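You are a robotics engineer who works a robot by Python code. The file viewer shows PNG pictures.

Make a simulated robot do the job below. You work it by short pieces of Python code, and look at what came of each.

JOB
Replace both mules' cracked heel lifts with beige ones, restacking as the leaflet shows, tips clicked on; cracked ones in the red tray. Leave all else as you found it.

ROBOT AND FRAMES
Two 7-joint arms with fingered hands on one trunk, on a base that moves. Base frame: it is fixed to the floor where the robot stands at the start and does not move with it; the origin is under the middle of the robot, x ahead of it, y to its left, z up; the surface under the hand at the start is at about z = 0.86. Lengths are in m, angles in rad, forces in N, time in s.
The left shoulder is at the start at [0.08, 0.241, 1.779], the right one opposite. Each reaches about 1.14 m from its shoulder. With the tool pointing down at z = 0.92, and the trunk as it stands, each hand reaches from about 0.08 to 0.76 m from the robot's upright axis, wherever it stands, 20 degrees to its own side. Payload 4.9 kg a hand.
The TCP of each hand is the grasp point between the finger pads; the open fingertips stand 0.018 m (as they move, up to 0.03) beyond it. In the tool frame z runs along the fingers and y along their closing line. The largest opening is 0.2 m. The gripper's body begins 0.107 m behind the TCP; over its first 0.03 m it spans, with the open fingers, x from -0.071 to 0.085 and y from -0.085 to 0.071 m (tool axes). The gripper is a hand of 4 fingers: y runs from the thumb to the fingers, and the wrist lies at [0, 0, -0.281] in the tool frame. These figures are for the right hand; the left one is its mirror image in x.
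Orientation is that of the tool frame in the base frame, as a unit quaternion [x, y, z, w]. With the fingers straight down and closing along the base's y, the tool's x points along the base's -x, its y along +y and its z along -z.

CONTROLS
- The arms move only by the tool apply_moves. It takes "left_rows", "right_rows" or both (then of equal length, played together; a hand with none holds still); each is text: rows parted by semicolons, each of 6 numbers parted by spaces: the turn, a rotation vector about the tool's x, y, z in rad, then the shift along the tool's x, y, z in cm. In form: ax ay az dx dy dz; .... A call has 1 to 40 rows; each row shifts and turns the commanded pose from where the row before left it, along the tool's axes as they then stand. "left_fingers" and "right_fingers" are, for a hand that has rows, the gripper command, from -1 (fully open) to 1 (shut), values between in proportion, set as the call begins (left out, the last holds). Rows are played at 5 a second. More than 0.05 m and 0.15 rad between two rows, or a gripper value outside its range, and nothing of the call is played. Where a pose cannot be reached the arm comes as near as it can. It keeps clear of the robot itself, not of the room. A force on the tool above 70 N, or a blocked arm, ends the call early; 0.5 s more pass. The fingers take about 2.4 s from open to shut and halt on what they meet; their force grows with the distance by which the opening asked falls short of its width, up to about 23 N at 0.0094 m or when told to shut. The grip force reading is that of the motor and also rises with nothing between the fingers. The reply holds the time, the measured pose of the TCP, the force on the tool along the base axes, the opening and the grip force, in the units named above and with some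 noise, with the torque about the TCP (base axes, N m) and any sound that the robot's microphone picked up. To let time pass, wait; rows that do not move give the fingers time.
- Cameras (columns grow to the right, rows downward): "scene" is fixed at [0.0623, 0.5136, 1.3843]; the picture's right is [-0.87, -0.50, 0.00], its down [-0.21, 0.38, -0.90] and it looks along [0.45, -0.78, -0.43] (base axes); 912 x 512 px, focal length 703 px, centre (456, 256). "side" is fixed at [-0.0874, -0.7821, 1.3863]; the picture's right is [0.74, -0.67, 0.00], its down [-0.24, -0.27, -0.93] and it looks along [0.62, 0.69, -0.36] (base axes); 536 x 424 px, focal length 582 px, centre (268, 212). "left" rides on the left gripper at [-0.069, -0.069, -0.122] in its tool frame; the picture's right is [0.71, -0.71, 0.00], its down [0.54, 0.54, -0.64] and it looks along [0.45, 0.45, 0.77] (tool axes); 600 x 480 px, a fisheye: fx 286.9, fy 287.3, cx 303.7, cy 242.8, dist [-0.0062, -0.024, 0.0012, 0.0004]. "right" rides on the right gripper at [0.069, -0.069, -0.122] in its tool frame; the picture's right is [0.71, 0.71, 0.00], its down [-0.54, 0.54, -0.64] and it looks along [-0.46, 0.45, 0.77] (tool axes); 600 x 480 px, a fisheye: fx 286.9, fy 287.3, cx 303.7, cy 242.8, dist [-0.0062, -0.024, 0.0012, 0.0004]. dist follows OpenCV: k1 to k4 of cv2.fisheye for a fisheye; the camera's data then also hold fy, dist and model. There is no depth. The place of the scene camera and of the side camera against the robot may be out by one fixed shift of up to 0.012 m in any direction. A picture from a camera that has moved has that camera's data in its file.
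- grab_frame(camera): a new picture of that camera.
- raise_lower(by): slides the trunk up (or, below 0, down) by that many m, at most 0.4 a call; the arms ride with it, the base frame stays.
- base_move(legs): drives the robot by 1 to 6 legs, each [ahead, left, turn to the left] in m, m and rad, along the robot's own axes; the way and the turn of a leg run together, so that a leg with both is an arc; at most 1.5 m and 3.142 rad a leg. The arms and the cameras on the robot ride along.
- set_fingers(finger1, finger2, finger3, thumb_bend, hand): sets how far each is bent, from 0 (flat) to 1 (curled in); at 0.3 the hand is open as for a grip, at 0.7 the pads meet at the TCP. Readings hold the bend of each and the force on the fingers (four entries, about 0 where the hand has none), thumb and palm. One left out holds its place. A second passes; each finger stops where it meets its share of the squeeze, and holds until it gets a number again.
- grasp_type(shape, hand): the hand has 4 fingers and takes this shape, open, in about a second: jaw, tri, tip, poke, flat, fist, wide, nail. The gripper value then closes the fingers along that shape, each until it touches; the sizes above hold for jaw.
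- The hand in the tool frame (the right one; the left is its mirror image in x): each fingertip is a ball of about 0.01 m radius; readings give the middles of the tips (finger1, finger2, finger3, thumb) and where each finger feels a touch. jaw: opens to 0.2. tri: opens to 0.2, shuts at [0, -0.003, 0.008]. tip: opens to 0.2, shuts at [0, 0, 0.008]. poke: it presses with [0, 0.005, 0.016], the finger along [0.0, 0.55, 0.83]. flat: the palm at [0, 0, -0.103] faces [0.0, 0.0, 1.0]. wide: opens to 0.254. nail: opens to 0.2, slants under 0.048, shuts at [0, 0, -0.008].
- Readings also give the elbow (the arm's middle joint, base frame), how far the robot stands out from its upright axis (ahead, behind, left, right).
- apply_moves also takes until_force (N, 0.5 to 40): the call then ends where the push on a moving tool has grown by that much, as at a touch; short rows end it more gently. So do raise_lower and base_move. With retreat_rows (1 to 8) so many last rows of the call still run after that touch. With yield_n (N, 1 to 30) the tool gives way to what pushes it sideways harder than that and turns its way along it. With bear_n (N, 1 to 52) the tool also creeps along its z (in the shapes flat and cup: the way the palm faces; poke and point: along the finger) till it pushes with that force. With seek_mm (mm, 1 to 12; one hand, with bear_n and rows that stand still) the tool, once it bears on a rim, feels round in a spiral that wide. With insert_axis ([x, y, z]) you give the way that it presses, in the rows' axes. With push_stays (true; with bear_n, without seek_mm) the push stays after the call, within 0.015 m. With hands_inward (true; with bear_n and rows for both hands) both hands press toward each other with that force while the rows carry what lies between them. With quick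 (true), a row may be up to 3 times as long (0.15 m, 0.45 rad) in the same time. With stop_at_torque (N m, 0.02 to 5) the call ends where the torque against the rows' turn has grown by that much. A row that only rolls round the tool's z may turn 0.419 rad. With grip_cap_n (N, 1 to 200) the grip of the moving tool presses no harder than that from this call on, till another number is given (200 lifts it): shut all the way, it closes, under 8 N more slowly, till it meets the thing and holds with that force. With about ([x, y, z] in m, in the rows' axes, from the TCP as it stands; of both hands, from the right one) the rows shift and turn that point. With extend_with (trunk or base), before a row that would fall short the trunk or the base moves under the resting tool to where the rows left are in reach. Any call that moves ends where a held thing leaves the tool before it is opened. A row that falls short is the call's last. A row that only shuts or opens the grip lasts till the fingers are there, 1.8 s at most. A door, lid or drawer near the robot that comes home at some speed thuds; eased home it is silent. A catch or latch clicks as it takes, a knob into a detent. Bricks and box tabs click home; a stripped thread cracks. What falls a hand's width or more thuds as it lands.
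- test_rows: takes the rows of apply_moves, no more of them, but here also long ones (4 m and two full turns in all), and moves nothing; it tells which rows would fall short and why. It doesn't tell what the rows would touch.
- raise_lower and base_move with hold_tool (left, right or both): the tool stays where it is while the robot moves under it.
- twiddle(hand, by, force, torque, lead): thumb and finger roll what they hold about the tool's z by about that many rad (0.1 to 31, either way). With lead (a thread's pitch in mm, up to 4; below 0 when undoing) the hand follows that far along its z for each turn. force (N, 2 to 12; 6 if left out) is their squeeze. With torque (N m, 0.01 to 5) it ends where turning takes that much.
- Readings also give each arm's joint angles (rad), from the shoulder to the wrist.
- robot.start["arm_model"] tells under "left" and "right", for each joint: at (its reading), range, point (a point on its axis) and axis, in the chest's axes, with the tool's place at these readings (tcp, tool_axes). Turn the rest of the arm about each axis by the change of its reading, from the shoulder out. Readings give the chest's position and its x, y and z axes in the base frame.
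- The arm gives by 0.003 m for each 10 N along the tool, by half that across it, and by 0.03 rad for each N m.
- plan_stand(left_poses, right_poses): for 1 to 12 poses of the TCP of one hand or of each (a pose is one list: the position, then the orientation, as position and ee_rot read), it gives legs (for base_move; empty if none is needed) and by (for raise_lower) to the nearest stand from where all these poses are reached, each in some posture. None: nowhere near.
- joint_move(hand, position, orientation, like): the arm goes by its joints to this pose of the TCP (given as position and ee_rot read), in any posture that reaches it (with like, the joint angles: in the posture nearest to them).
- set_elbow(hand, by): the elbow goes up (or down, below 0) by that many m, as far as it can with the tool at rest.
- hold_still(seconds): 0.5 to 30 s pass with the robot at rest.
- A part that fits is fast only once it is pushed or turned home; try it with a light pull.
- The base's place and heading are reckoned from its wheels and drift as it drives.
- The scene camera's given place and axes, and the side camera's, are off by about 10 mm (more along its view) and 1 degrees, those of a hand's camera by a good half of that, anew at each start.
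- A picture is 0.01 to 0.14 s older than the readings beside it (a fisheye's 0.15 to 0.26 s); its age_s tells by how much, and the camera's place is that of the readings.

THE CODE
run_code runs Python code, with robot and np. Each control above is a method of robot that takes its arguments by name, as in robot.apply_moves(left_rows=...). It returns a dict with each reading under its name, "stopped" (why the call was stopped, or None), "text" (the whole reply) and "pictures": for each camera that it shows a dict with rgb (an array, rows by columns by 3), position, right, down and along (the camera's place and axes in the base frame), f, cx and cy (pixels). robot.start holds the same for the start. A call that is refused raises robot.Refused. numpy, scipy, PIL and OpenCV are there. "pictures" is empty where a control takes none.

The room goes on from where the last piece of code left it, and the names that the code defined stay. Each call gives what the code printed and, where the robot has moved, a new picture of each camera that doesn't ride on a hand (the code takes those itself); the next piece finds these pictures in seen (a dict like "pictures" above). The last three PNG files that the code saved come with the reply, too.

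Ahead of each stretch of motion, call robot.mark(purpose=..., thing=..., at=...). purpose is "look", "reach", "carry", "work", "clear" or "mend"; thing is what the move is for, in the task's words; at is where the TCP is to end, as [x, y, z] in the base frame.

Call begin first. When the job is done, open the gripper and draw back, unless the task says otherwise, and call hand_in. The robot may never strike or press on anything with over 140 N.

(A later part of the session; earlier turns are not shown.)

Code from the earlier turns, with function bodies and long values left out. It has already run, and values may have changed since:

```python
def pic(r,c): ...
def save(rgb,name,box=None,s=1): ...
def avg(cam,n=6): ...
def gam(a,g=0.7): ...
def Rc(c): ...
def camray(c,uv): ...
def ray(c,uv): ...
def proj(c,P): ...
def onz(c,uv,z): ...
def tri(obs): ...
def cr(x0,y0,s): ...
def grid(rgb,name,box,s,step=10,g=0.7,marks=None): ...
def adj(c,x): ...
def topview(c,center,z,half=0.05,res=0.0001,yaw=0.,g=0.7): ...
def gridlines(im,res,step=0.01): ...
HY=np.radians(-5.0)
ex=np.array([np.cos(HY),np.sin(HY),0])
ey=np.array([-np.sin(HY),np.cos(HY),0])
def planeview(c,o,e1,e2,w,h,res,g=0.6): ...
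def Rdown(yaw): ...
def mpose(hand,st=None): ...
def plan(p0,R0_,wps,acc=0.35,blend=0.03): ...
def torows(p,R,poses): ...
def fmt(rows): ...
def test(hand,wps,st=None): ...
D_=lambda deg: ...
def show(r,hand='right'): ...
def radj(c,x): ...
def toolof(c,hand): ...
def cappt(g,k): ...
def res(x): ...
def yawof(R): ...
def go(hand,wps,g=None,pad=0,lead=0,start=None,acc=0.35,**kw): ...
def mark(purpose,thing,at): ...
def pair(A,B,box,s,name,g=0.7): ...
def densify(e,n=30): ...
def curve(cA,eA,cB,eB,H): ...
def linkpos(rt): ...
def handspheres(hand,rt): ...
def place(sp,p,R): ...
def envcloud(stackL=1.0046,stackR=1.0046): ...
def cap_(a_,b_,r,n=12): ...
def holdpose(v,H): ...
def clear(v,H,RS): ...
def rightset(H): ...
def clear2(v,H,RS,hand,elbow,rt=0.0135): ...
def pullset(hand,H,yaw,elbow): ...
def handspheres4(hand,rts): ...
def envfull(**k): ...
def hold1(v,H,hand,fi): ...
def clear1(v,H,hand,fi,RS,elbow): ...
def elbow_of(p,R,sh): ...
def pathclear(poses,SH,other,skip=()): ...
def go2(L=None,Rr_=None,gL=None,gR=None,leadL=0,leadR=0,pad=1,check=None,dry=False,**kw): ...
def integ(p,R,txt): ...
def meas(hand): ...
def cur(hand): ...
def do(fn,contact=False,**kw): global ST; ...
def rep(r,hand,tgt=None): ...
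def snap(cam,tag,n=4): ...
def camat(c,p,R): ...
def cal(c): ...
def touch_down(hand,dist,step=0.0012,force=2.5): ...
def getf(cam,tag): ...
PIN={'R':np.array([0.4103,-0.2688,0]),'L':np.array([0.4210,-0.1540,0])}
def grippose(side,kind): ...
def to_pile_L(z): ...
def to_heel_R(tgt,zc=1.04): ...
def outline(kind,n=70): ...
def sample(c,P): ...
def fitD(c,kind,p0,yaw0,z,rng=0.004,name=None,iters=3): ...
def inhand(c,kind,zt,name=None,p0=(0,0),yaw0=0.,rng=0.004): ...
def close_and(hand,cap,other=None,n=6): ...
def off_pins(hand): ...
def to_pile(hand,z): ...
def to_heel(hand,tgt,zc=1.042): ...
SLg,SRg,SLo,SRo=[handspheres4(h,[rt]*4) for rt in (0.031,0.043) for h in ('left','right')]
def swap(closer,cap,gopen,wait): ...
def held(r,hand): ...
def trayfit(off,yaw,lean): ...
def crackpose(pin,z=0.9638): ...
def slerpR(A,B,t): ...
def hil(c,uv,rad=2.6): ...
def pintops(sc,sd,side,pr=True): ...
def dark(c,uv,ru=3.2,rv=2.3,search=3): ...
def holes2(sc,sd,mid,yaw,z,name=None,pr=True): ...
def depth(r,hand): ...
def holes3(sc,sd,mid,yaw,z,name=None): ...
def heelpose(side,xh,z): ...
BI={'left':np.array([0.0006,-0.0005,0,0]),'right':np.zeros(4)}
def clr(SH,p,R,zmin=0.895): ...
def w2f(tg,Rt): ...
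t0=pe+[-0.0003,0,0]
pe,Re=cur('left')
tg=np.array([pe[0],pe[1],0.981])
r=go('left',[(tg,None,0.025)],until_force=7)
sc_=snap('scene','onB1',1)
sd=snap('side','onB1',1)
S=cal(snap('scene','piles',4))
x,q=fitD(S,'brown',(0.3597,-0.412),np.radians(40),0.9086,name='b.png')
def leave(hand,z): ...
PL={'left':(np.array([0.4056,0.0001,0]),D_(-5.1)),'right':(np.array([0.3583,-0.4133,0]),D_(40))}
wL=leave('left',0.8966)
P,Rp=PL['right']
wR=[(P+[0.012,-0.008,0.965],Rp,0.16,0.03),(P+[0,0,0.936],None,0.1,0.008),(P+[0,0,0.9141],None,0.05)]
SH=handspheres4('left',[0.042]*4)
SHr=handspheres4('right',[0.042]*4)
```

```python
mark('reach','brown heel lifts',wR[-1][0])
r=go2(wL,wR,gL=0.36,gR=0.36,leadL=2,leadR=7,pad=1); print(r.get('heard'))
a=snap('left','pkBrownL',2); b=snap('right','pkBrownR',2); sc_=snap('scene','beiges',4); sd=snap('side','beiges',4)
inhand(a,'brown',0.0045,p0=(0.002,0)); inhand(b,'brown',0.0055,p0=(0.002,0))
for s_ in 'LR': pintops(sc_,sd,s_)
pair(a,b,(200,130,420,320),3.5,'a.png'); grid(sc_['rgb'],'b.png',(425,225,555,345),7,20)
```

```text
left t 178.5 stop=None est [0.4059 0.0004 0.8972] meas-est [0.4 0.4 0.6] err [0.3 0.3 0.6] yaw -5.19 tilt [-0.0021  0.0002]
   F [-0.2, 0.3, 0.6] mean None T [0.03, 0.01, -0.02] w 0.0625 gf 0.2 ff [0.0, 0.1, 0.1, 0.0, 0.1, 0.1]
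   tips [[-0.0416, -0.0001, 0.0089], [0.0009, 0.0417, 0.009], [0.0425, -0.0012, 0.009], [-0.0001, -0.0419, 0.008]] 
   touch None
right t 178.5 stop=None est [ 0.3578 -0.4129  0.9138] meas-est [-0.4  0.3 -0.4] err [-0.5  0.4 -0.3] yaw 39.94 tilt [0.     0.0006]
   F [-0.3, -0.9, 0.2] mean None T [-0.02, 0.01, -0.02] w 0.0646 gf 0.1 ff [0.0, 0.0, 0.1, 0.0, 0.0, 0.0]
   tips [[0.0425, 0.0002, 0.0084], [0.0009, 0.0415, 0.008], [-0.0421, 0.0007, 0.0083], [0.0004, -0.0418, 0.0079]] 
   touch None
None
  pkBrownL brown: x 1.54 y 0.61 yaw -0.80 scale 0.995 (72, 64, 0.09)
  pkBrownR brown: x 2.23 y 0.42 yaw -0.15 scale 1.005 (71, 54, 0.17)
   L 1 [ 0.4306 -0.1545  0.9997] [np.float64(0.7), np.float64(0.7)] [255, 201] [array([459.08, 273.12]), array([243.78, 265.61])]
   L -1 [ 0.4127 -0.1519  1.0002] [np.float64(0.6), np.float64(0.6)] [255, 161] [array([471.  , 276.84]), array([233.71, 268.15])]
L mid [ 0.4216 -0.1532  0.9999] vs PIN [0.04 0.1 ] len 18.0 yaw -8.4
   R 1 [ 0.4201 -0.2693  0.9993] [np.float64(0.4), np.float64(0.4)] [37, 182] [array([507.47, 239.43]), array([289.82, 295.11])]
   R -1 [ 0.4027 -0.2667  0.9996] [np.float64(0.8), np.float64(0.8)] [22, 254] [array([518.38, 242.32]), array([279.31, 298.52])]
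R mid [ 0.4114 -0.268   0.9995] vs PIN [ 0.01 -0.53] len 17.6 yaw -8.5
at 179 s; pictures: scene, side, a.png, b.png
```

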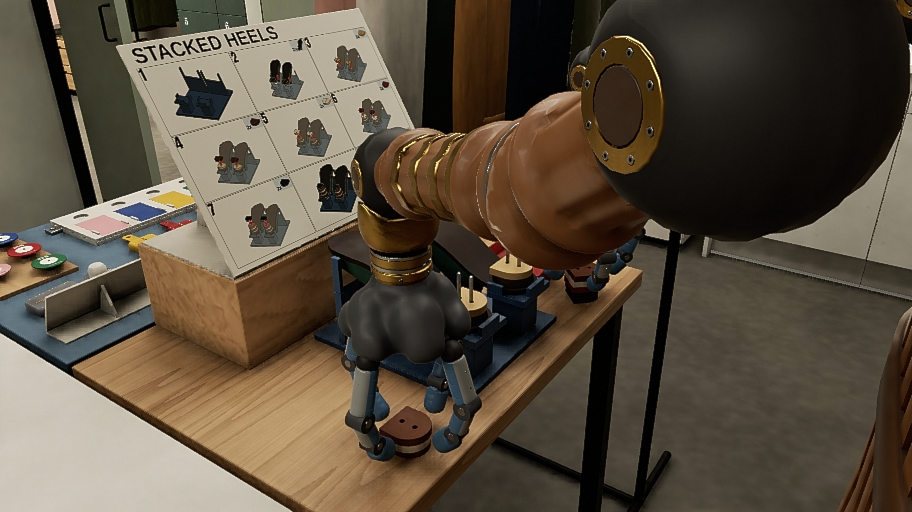

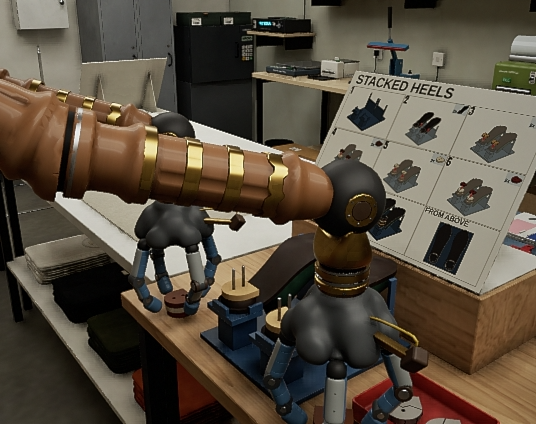

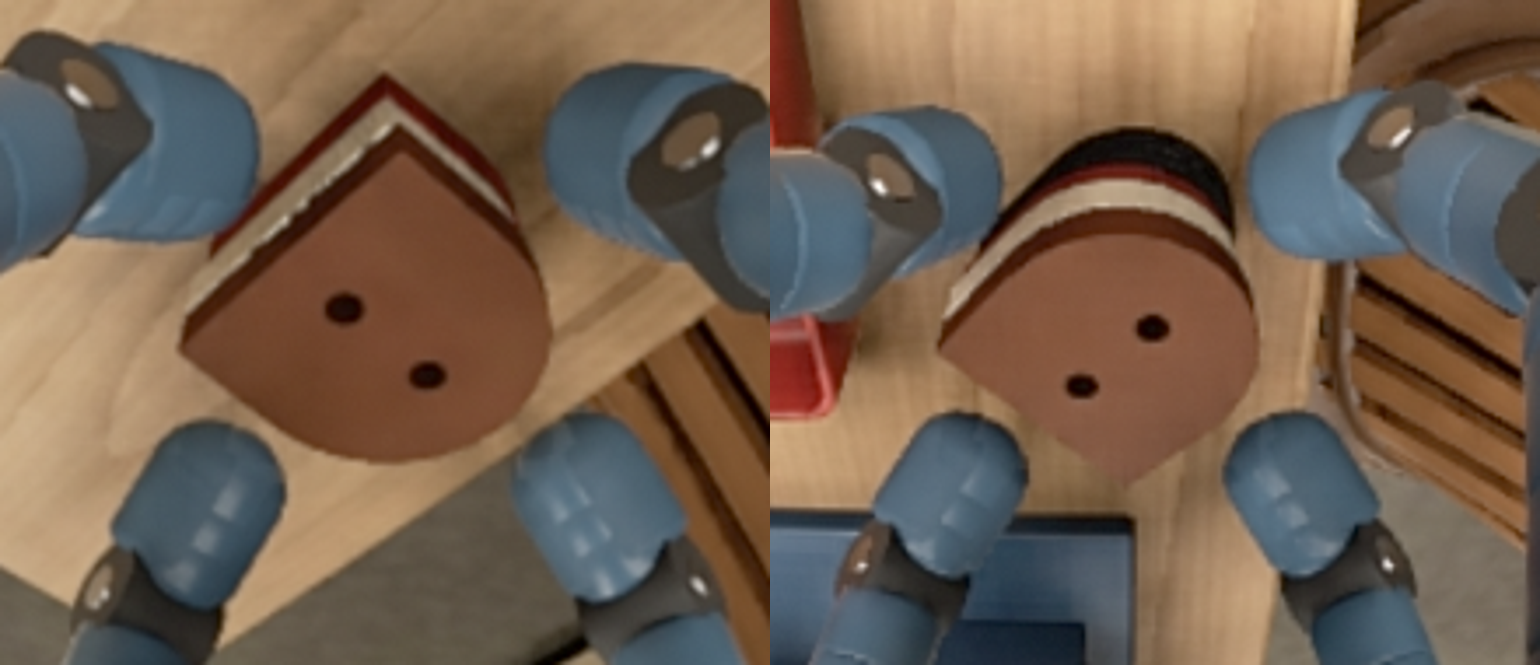

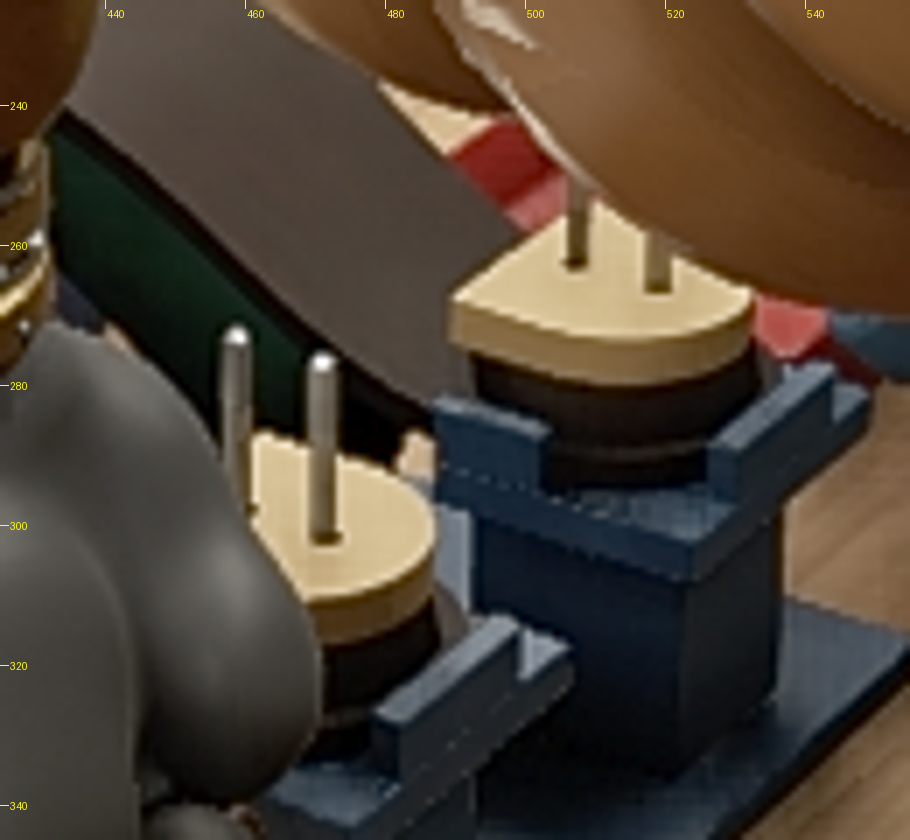

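```python
for tag,k in (('gripBrownR','brown'),('gripCreamR','cream'),('gripRedR','red')): inhand(getf('right',tag),k,0.0055)
def nudge(dL=None,dR=None,n=1,pad=0,**kw):
    k={}
    for hand,d in (('left',dL),('right',dR)):
        if d is not None:
            p,R=cur(hand); k[hand+'_rows']=fmt([np.r_[0,0,0,100*R.T@np.array(d)/n]]*n+[np.zeros(6)]*pad)
    return do(robot.apply_moves,contact=True,**k,**kw)
def shut(hands,cap=9,n=5):
    k={}
    for h in hands: k[h+'_rows']=fmt([np.zeros(6)]*n); k[h+'_fingers']=1.0
    r=do(robot.apply_moves,contact=True,grip_cap_n=cap,**k)
    for h in hands: print(h,'w',r[h+'_grip_width'],'ff',r[h+'_finger forces'],'F',r[h+'_wrist_force'],depth(r,h),r['stopped'])
    return r
r=nudge([0,0,-0.0018],[0,0,-0.0003])
r=shut(['left','right'])
a=snap('left','gBrownL',2); b=snap('right','gBrownR',2)
xL,q=inhand(a,'brown',0.0045,p0=(0.002,0)); xR,q=inhand(b,'brown',0.0055,p0=(0.002,0))
pair(a,b,(200,130,420,320),3.5,'a.png')
```

```text
gripBrownR brown: x 1.45 y 0.54 yaw 0.03 scale 1.017 (51, 36, 0.17)
  gripCreamR cream: x 1.40 y 1.05 yaw -0.22 scale 1.027 (56, 39, 0.18)
  gripRedR red: x 2.11 y 0.97 yaw -0.31 scale 1.010 (55, 43, 0.16)
left w 0.0419 ff [9.3, 10.1, 7.9, 0.0, 10.2, 0.0] F [-1.1, 0.8, -1.1] (array([ 0.1, -0.5,  0.5,  0.4]), np.float64(8.5)) None
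right w 0.0441 ff [7.6, 9.1, 7.9, 0.1, 9.3, 0.2] F [-1.3, 0.2, 1.1] (array([ 0.9, -0.2,  0.9, -0.2]), np.float64(8.125)) None
  gBrownL brown: x 0.91 y 1.22 yaw -0.67 scale 1.013 (57, 43, 0.14)
  gBrownR brown: x 3.07 y 1.31 yaw -0.26 scale 1.006 (60, 40, 0.2)
at 181 s; pictures: scene, side, a.png
```

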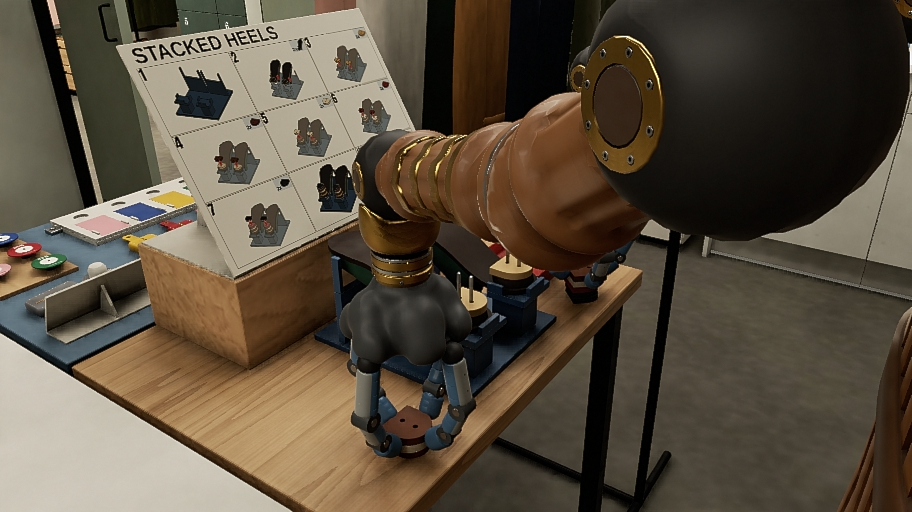

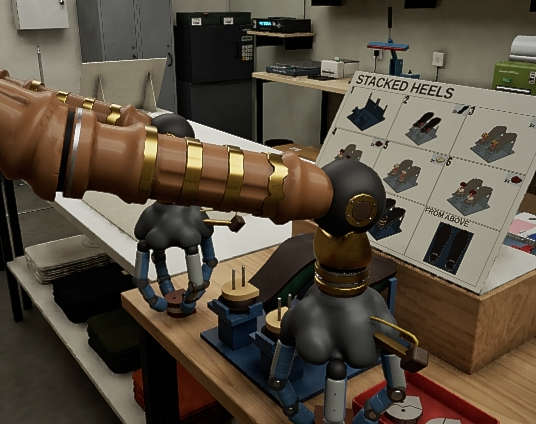

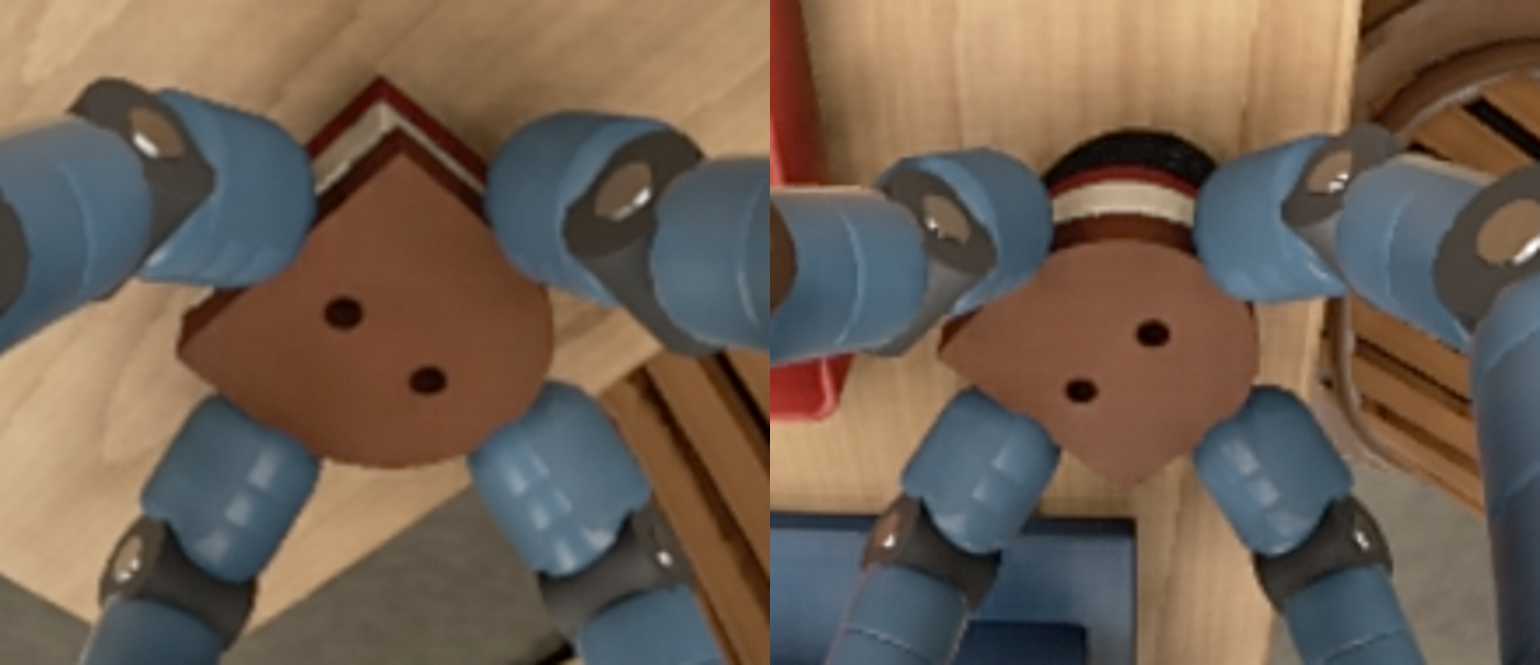

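```python
PIN['R']=np.array([0.4114,-0.2678,0]); PIN['L']=np.array([0.4216,-0.1531,0]); PYAW={'L':-5.8,'R':-6.3}
BI['right']=np.array([0.0003,-0.0005,0,0])
def fetch(hand,tg,Rt):
    """from the hand's pile to just over the pins"""
    p,R=cur(hand); w=[]
    if p[2]<0.95: w=[(p+[0,0,0.02],None,0.07,0.008)]
    if hand=='right':
        if p[2]<1.0: w+=[(np.array([0.366,-0.392,1.04]),slerpR(R,Rt,0.35),0.22,0.05)]
        return w+[(tg+[-0.003,-0.012,0.024],Rt,0.2,0.014),(tg,None,0.07)]
    if p[2]<1.0: w+=[(np.array([0.408,-0.022,1.04]),None,0.22,0.05)]
    return w+[(tg+[-0.001,0.012,0.024],Rt,0.2,0.014),(tg,None,0.07)]
def standby(hand):
    p,R=cur(hand)
    if hand=='left': return [(p+[0,0,0.02],None,0.07,0.008),(np.array([0.408,-0.02,1.035]),None,0.16)]
tg,Rt=heelpose('R',xR+BI['right'],1.0195)
mark('carry','brown heel lift',tg)
r=go2(standby('left'),fetch('right',tg,Rt),pad=1,check=(SLg,SRg)); print(depth(r,'left'),depth(r,'right'))
def align(hand,side,kind,zt,tag,name='a.png'):
    a=snap(hand,tag,2); sc_=snap('scene',tag,3); sd=snap('side',tag,3); pe,Re=cur(hand)
    x,q=inhand(a,kind,zt,p0=(0.002,0)); yw=yawof(Re)+x[2]; m0=pe+(x[0]+BI[hand][0])*ex+(x[1]+BI[hand][1])*ey
    mid=holes3(sc_,sd,m0,yw,pe[2]-zt-0.0015,name)
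    d=(PIN[side]-mid)*[1,1,0]
    print('top z %.4f'%mid[2],'PIN-mid',np.round(1000*d[:2],2),'by hand cam',np.round(1000*(PIN[side]-m0)[:2],2),'yaw %.1f'%np.degrees(yw))
    return d,mid
d,mid=align('right','R','brown',0.0055,'insBrownR')
```

```text
rows 13 hand-hand [262, 261, 257, 248, 225, 194, 159, 125, 100, 89, 83, 80, 80]
env [(21, 34), (33, 44), (39, 57), (41, 64), (47, 67), (55, 56), (61, 37), (64, 26), (64, 26), (64, 20), (64, 10), (64, 4), (64, 4)]
left t 183.9 stop=None est [ 0.4082 -0.02    1.0352] meas-est [0.3 0.  0.2] err [0.2 0.  0.2] yaw -5.26 tilt [-0.0031  0.0004]
   F [-0.4, 0.4, 0.2] mean None T [0.0, 0.01, -0.01] w 0.0419 gf 9.3 ff [9.5, 10.0, 7.4, 0.0, 9.5, 0.0]
   tips [[-0.0304, -0.0008, 0.0082], [-0.0013, 0.0321, 0.0086], [0.0309, -0.0001, 0.0081], [-0.0003, -0.0311, 0.0078]] 
   touch [[-0.0239, -0.0002, 0.0072], [-0.001, 0.0252, 0.0095], [0.0228, 0.0012, 0.0082], [-0.0008, -0.0239, 0.0073]]
right t 183.9 stop=None est [ 0.408  -0.2686  1.0203] meas-est [ 0.  -0.3  0.7] err [ 0.  -0.3  0.8] yaw -6.05 tilt [-0.0014  0.0016]
   F [0.5, 0.1, 0.1] mean None T [0.02, -0.01, -0.02] w 0.0443 gf 8.9 ff [6.2, 9.4, 7.8, 0.1, 9.6, 0.1]
   tips [[0.03, -0.0002, 0.0077], [0.0004, 0.0332, 0.0075], [-0.0325, -0.0008, 0.0077], [0.0, -0.0312, 0.0084]] 
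   touch [[0.0232, 0.001, 0.0076], [-0.0011, 0.0249, 0.0078], [-0.025, 0.0005, 0.0075], [-0.0013, -0.0234, 0.0078]]
(array([-1. ,  0.9,  0.1, -0.5]), np.float64(8.049999999999999)) (array([-0.1,  0.3, -0.2, -0.6]), np.float64(7.675))
  insBrownR brown: x 2.82 y 1.06 yaw 0.49 scale 1.006 (50, 32, 0.11)
  rear [ 0.4029 -0.2675  1.0152] [0.1, 0.1] front(scene) [ 0.4203 -0.2686  1.0152] front(both) [ 0.4209 -0.2697  1.0148] [0.1, 0.1] q [0.8  0.78 0.77 0.78]
top z 1.0152 PIN-mid [-0.47  0.55] by hand cam [0.24 0.5 ] yaw -5.6
at 184 s; pictures: scene, side, a.png
```

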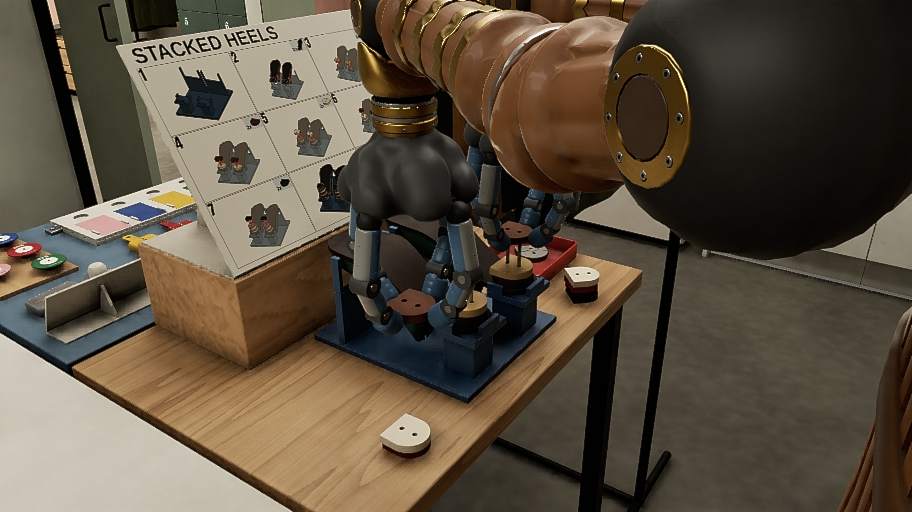

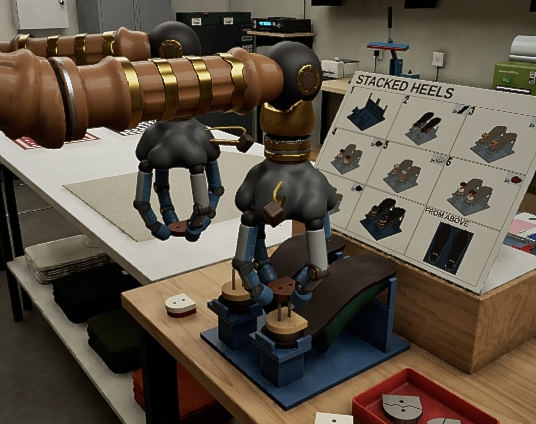

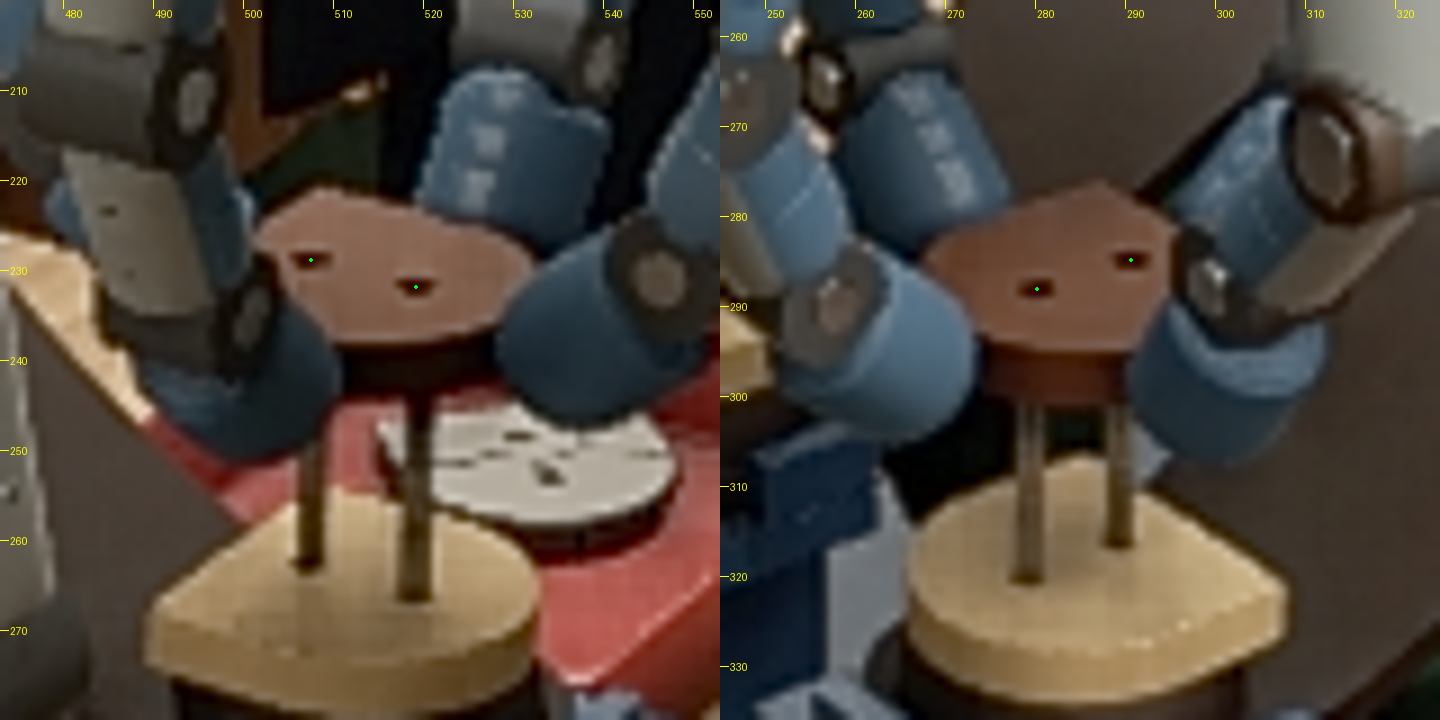

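```python
def insert(hand,d,zend,force=8,dyaw=0.):
    pe,Re=cur(hand); t0=pe+d; tg=np.array([t0[0],t0[1],zend]); Rn=Rdown(yawof(Re)+np.radians(dyaw))
    r=go(hand,[(t0+[0,0,-0.002],Rn,0.02,0.0005),(t0+[0,0,-0.009],None,0.018,0.001),(tg,None,0.025)],until_force=force)
    print(depth(r,hand),r.get('heard')); return r
mark('carry','brown heel lift',[0.408,-0.268,0.981])
r=insert('right',np.array([-0.0003,0.0004,0]),0.9808,dyaw=-0.5)
sc_=snap('scene','onBrownR',1); sd=snap('side','onBrownR',1)
grid(sc_['rgb'],'a.png',(460,205,570,305),7,20); grid(sd['rgb'],'b.png',(235,260,335,355),8,20)
```

```text
right t 186.2 stop=None est [ 0.4078 -0.2686  0.9808] meas-est [ 0.2 -0.7  0. ] err [ 0.1 -0.4  0. ] yaw -6.59 tilt [-0.0004 -0.0002]
   F [0.5, -0.5, -0.3] mean None T [-0.01, 0.0, 0.0] w 0.0447 gf 8.4 ff [6.2, 9.8, 8.6, 0.1, 9.4, 0.1]
   tips [[0.031, 0.0, 0.0085], [0.0004, 0.0332, 0.0075], [-0.0315, 0.0006, 0.0078], [0.0, -0.0312, 0.0084]] 
   touch [[0.023, 0.0011, 0.0073], [-0.0001, 0.0259, 0.0084], [-0.0251, 0.0, 0.0077], [-0.0009, -0.0241, 0.008]]
(array([-1.2,  0.9, -0.1, -0.4]), np.float64(7.85)) None
at 186 s; pictures: scene, side, a.png, b.png
```

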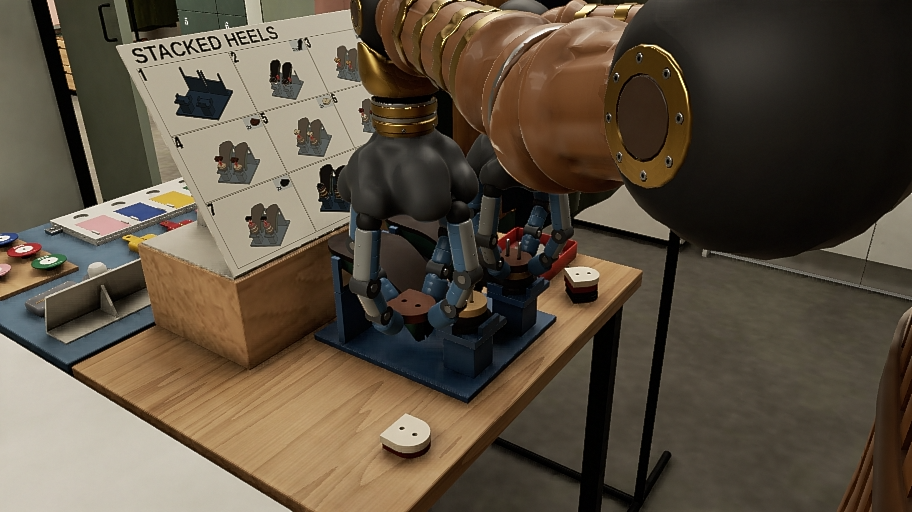

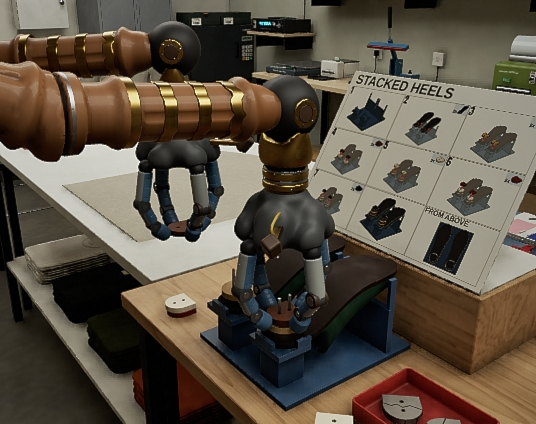

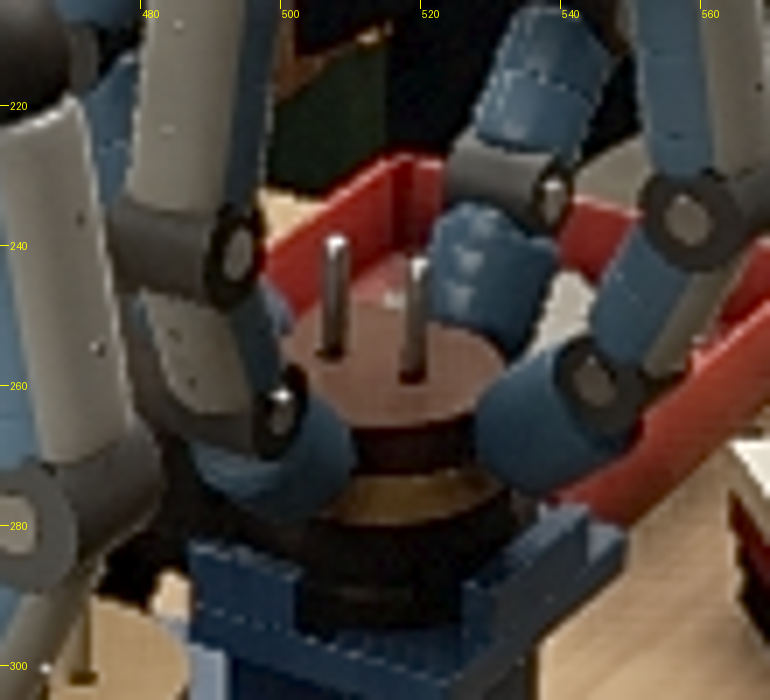

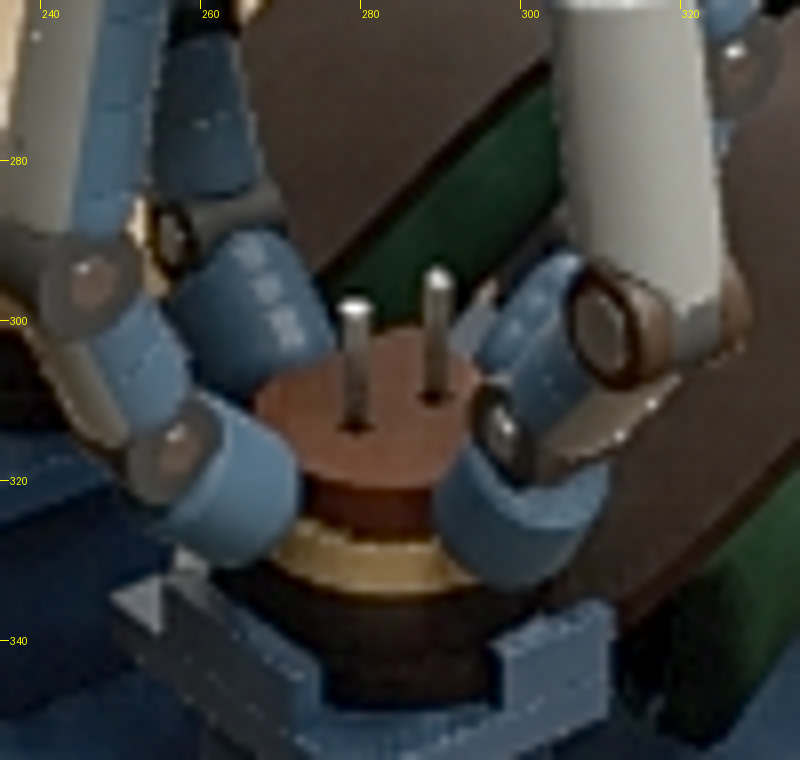

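```python
xL,q=inhand(snap('left','wBrownL',2),'brown',0.0045,p0=(0.002,0))
tg,Rt=heelpose('L',xL+BI['left'],1.0185)
wL=fetch('left',tg,Rt); wR=leave('right',0.9027)
SLo4=handspheres4('left',[0.042]*4); SRo4=handspheres4('right',[0.042]*4)
def safe2(wL,wR,leadL,leadR,SL,SR,lim=20):
    ps={}
    for hand,w,lead in (('left',wL,leadL),('right',wR,leadR)):
        p,R=cur(hand); ps[hand]=[(p,R)]*(lead+1)+(plan(p,R,w) if w else [])
    n=max(len(v) for v in ps.values()); dh=[]
    for i in range(n):
        A=place(SL,*ps['left'][min(i,len(ps['left'])-1)]); B=place(SR,*ps['right'][min(i,len(ps['right'])-1)])
        dh.append((np.linalg.norm(A[:,None,:3]-B[None,:,:3],axis=2)-A[:,None,3]-B[None,:,3]).min())
    assert min(dh)*1000>lim,np.round(1000*np.array(dh))
safe2(wL,wR,7,2,SLg,SRo4)
mark('carry','brown heel lift',tg)
r=go2(wL,wR,gR=0.36,leadL=7,leadR=2,pad=1,check=(SLg,SRo4)); print(depth(r,'left'),r.get('heard'))
d,mid=align('left','L','brown',0.0045,'insBrownL')
b=snap('right','pkCreamR',2); inhand(b,'cream',0.0055,p0=(0.002,0)); grid(b['rgb'],'b.png',(200,130,420,320),3.5,20)
```

```text
wBrownL brown: x 1.12 y 1.22 yaw -1.21 scale 1.020 (56, 41, 0.11)
rows 17 hand-hand [86, 86, 83, 77, 76, 92, 122, 149, 165, 166, 157, 135, 128, 123, 120, 121, 121]
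env [(64, 4), (64, 4), (64, 4), (64, 4), (64, 17), (64, 19), (64, 17), (59, 28), (48, 51), (30, 59), (24, 61), (25, 54), (19, 35), (8, 28), (3, 22), (3, 18), (3, 18)]
left t 190.9 stop=None est [ 0.42   -0.1537  1.0186] meas-est [0.2 0.  0.1] err [0.1 0.  0.1] yaw -4.47 tilt [ 0.001  -0.0012]
   F [-1.0, -0.4, -0.5] mean None T [0.03, 0.01, 0.0] w 0.0413 gf 9.5 ff [9.1, 9.7, 7.7, 0.1, 9.1, 0.1]
   tips [[-0.031, -0.0006, 0.0089], [0.0002, 0.032, 0.0088], [0.0309, -0.0001, 0.0081], [-0.0003, -0.0311, 0.0078]] 
   touch [[-0.0242, 0.0003, 0.0094], [-0.0004, 0.0248, 0.0087], [0.024, 0.0011, 0.0083], [-0.0013, -0.0239, 0.0081]]
right t 190.9 stop=None est [ 0.3583 -0.4135  0.9029] meas-est [-0.1 -0.2  0.2] err [-0.  -0.2  0.2] yaw 39.94 tilt [-0.0005  0.0003]
   F [0.7, -1.1, 0.1] mean None T [-0.01, 0.03, 0.04] w 0.0639 gf 0.1 ff [0.0, 0.0, 0.0, 0.1, 0.0, 0.0]
   tips [[0.0416, 0.0003, 0.008], [-0.0003, 0.0416, 0.0083], [-0.0421, 0.0005, 0.0082], [0.0006, -0.0423, 0.0075]] 
   touch None
(array([ 0.5, -0.1,  0.2,  0.3]), np.float64(8.625)) None
  insBrownL brown: x 1.11 y 1.18 yaw -0.93 scale 1.020 (51, 38, 0.12)
  rear [ 0.4138 -0.1523  1.0134] [0.0, 0.0] front(scene) [ 0.4314 -0.1531  1.0134] front(both) [ 0.4345 -0.1569  1.0127] [1.7, 1.7] q [0.87 0.75 0.88 0.85]
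top z 1.0134 PIN-mid [-1.15  0.04] by hand cam [-0.11  0.04] yaw -5.4
  pkCreamR cream: x 1.66 y 0.98 yaw -0.43 scale 1.018 (72, 62, 0.11)
at 191 s; pictures: scene, side, a.png, b.png
```

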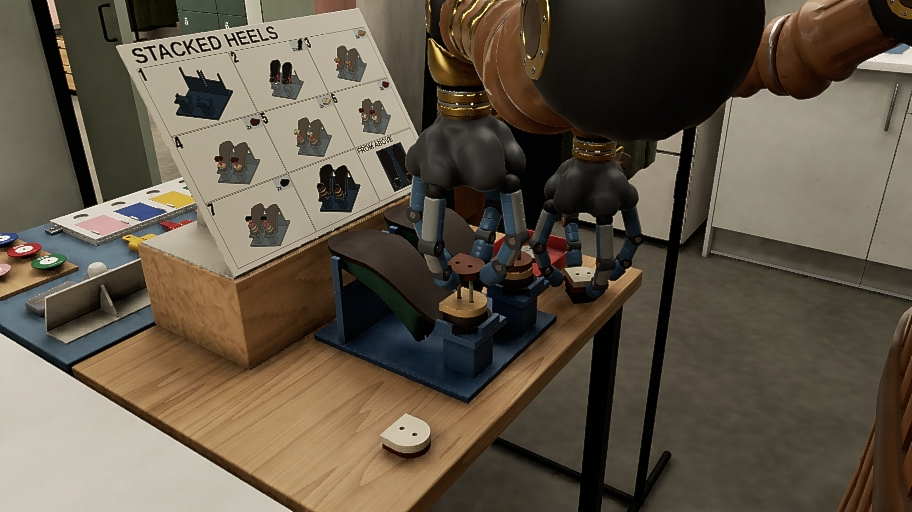

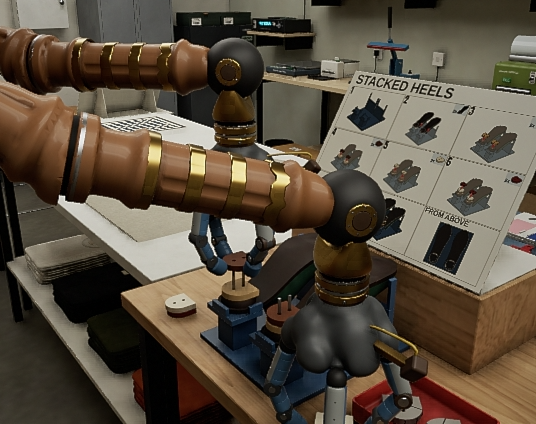

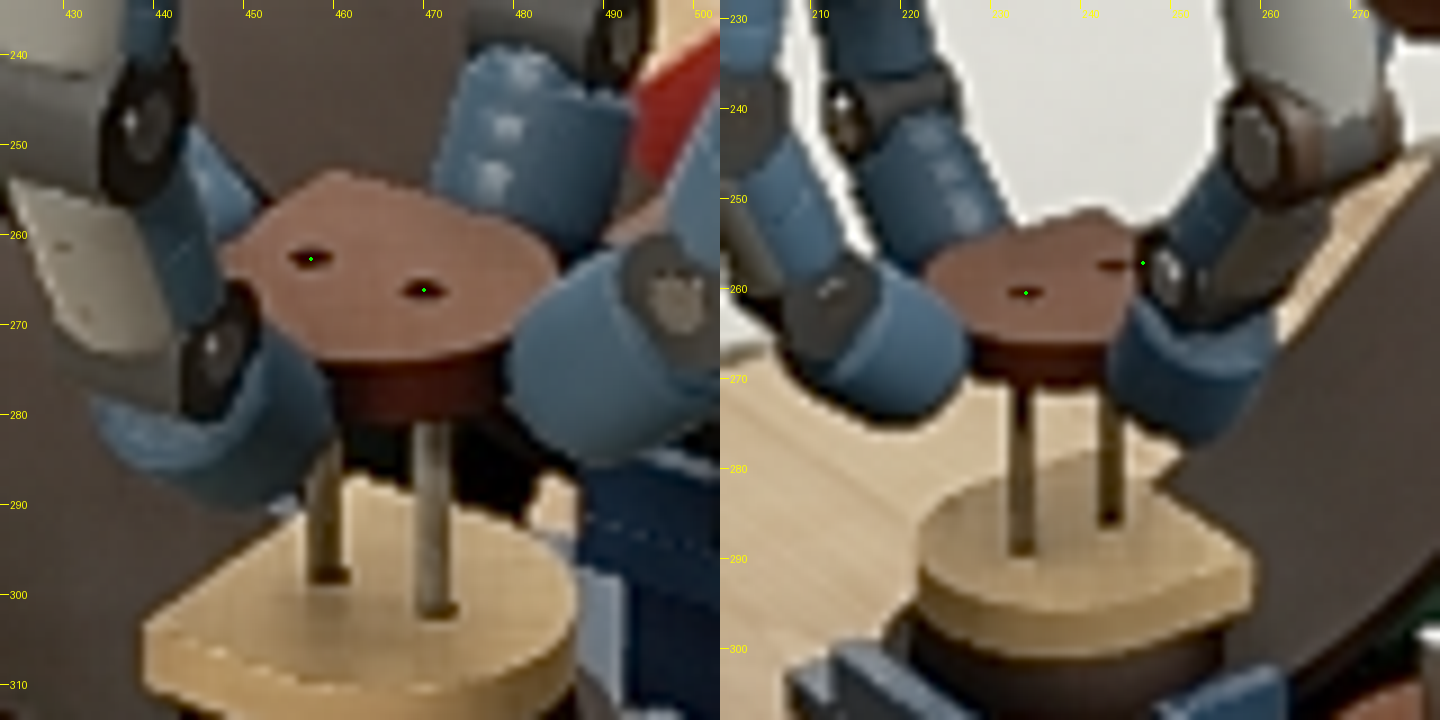

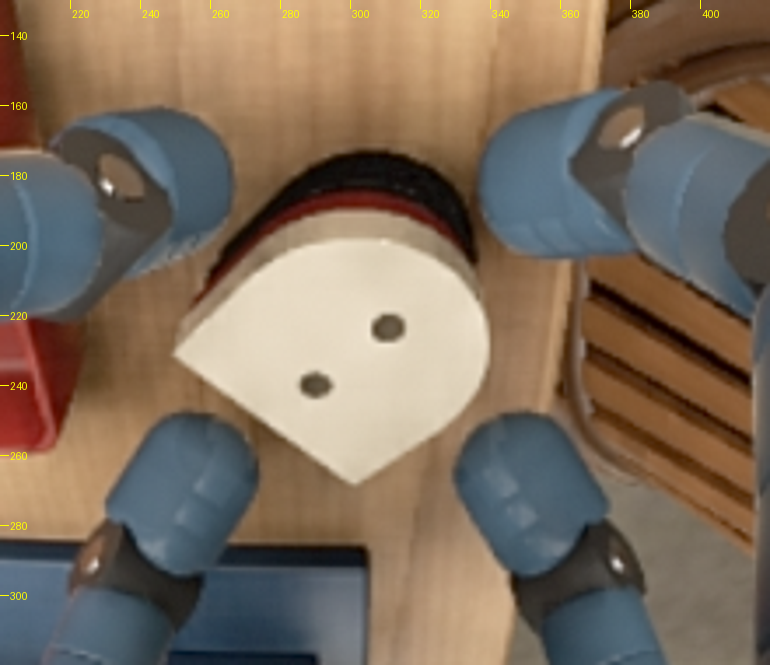

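```python
def insert2(hand,d,zend,force=8,dyaw=0.,cap=9):
    oh='left' if hand=='right' else 'right'
    pe,Re=cur(hand); t0=pe+d; tg=np.array([t0[0],t0[1],zend]); Rn=Rdown(yawof(Re)+np.radians(dyaw))
    rows=torows(pe,Re,plan(pe,Re,[(t0+[0,0,-0.002],Rn,0.02,0.0005),(t0+[0,0,-0.009],None,0.018,0.001),(tg,None,0.025)]))
    r=do(robot.apply_moves,until_force=force,grip_cap_n=cap,**{hand+'_rows':fmt(rows),oh+'_rows':fmt([np.zeros(6)]*len(rows)),oh+'_fingers':1.0}); rep(r,hand,tg)
    print(depth(r,hand),r.get('heard')); print(oh,'w',r[oh+'_grip_width'],'ff',r[oh+'_finger forces'],'F',r[oh+'_wrist_force'],depth(r,oh)); return r
mark('carry','brown heel lift',[0.419,-0.1537,0.981])
r=insert2('left',np.array([-0.001,0,0]),0.9808,dyaw=-0.3)
sc_=snap('scene','onBrownL',1); sd=snap('side','onBrownL',1)
grid(sc_['rgb'],'a.png',(405,236,535,346),6,20); grid(sd['rgb'],'b.png',(187,234,297,324),7,20)
xR,q=inhand(snap('right','gCreamR',2),'cream',0.0055,p0=(0.002,0))
```

```text
left t 193.1 stop=None est [ 0.419  -0.1535  0.9809] meas-est [0.  0.3 0.1] err [0.  0.2 0.1] yaw -4.75 tilt [ 0.0003 -0.0004]
   F [0.0, 0.5, 0.2] mean None T [-0.01, 0.01, -0.01] w 0.0429 gf 9.4 ff [10.2, 11.1, 6.9, 0.1, 10.0, 0.0]
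   tips [[-0.0313, -0.0007, 0.0077], [0.0002, 0.032, 0.0088], [0.0309, -0.0001, 0.0081], [-0.0003, -0.0311, 0.0078]] 
   touch [[-0.0236, 0.0, 0.0079], [-0.0006, 0.0253, 0.0091], [0.024, 0.0015, 0.0083], [-0.0012, -0.0244, 0.0081]]
(array([0.2, 0.3, 0.2, 0.3]), np.float64(8.35)) None
right w 0.0421 ff [8.2, 9.3, 8.5, 0.1, 9.1, 0.0] F [0.5, 0.0, 0.1] (array([-0.9, -0.8, -0.1,  0.5]), np.float64(7.7))
  gCreamR cream: x 2.66 y 0.46 yaw -0.15 scale 1.022 (63, 48, 0.11)
at 193 s; pictures: scene, side, a.png, b.png
```

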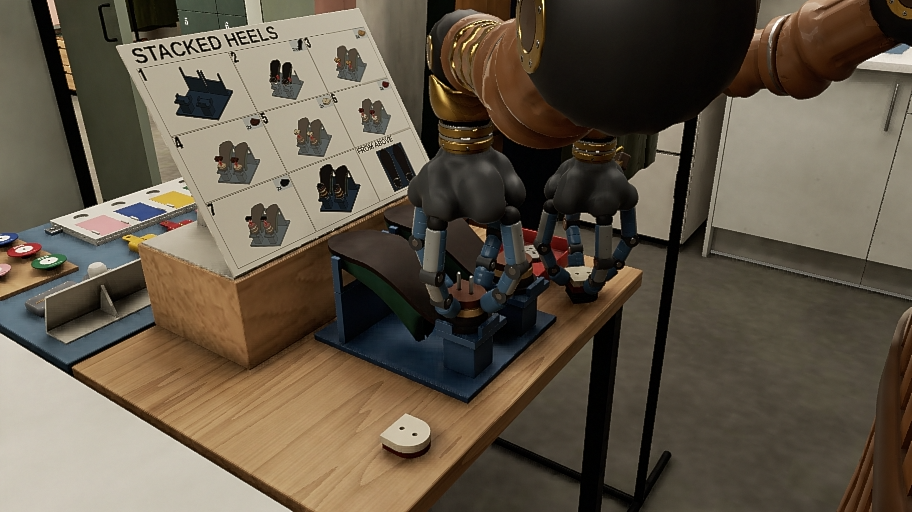

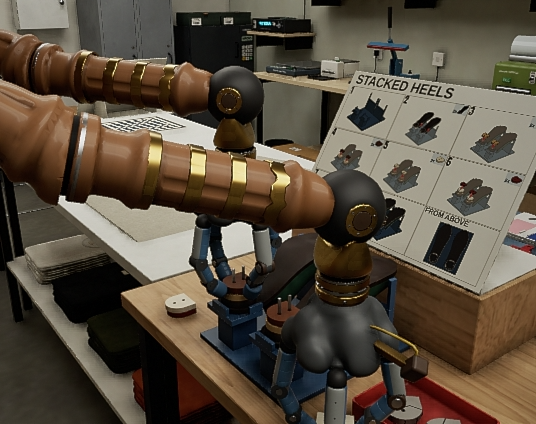

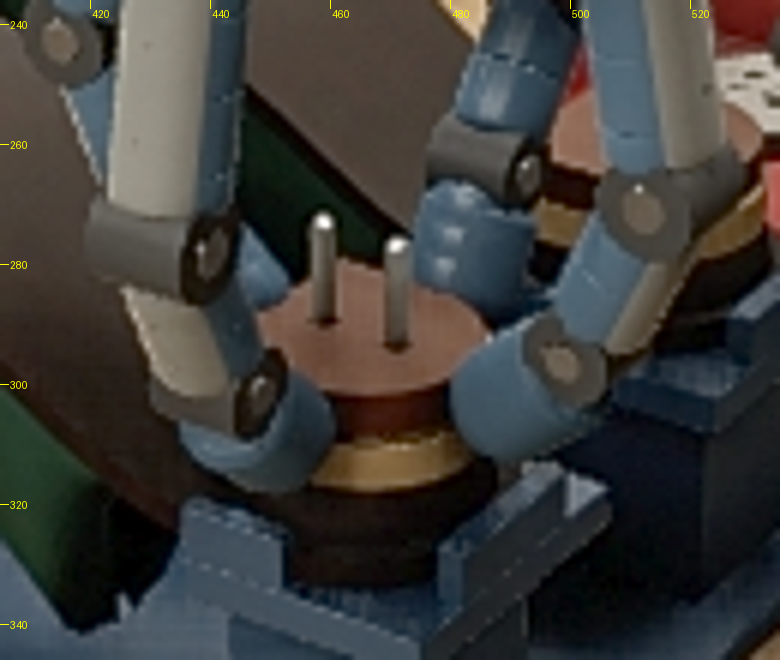

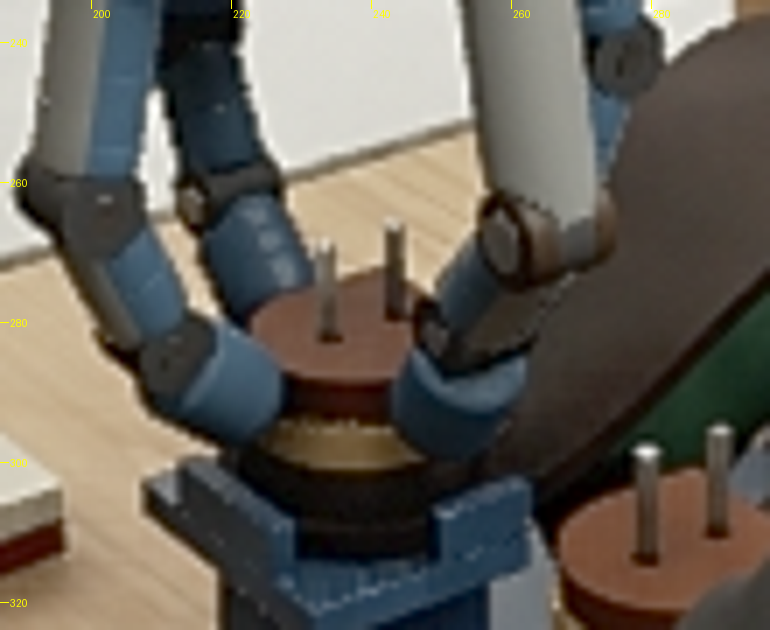

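```python
wL=leave('left',0.8853)
mark('reach','cream heel lift',wL[-1][0])
r=go('left',wL,g=0.37,lead=2,pad=1); print(r.get('heard'))
a=snap('left','pkCreamL',2); x,q=inhand(a,'cream',0.0045,p0=(0.002,0))
if abs(x[0]-0.001)<0.003 and abs(x[1]-0.001)<0.003 and 1.004<x[3]<1.03:
    r=shut(['left'])
    a=snap('left','gCreamL',2); xL,q=inhand(a,'cream',0.0045,p0=(0.002,0))
grid(a['rgb'],'a.png',(200,130,420,320),3.5,20)
```

```text
left t 197.6 stop=None est [ 0.4055 -0.0001  0.8855] meas-est [-0.1 -0.3  0.2] err [-0.1 -0.2  0.2] yaw -5.15 tilt [-0.0013  0.0008]
   F [-0.4, -0.8, -0.6] mean None T [-0.05, 0.02, 0.01] w 0.0626 gf 0.1 ff [0.0, 0.0, 0.1, 0.1, 0.0, 0.0]
   tips [[-0.0415, 0.0001, 0.0081], [0.0005, 0.0435, 0.0072], [0.0408, 0.0005, 0.0078], [-0.0004, -0.0411, 0.0082]] 
   touch None
None
  pkCreamL cream: x 1.55 y 1.97 yaw -0.49 scale 1.009 (72, 66, 0.1)
left w 0.0422 ff [8.4, 8.9, 8.0, 0.0, 8.6, 0.0] F [0.0, 0.3, 0.0] (array([ 0.6, -1.7, -0.3,  0.4]), np.float64(7.8500000000000005)) None
  gCreamL cream: x -0.50 y 0.98 yaw -0.69 scale 1.025 (61, 43, 0.15)
at 200 s; pictures: scene, side, a.png
```

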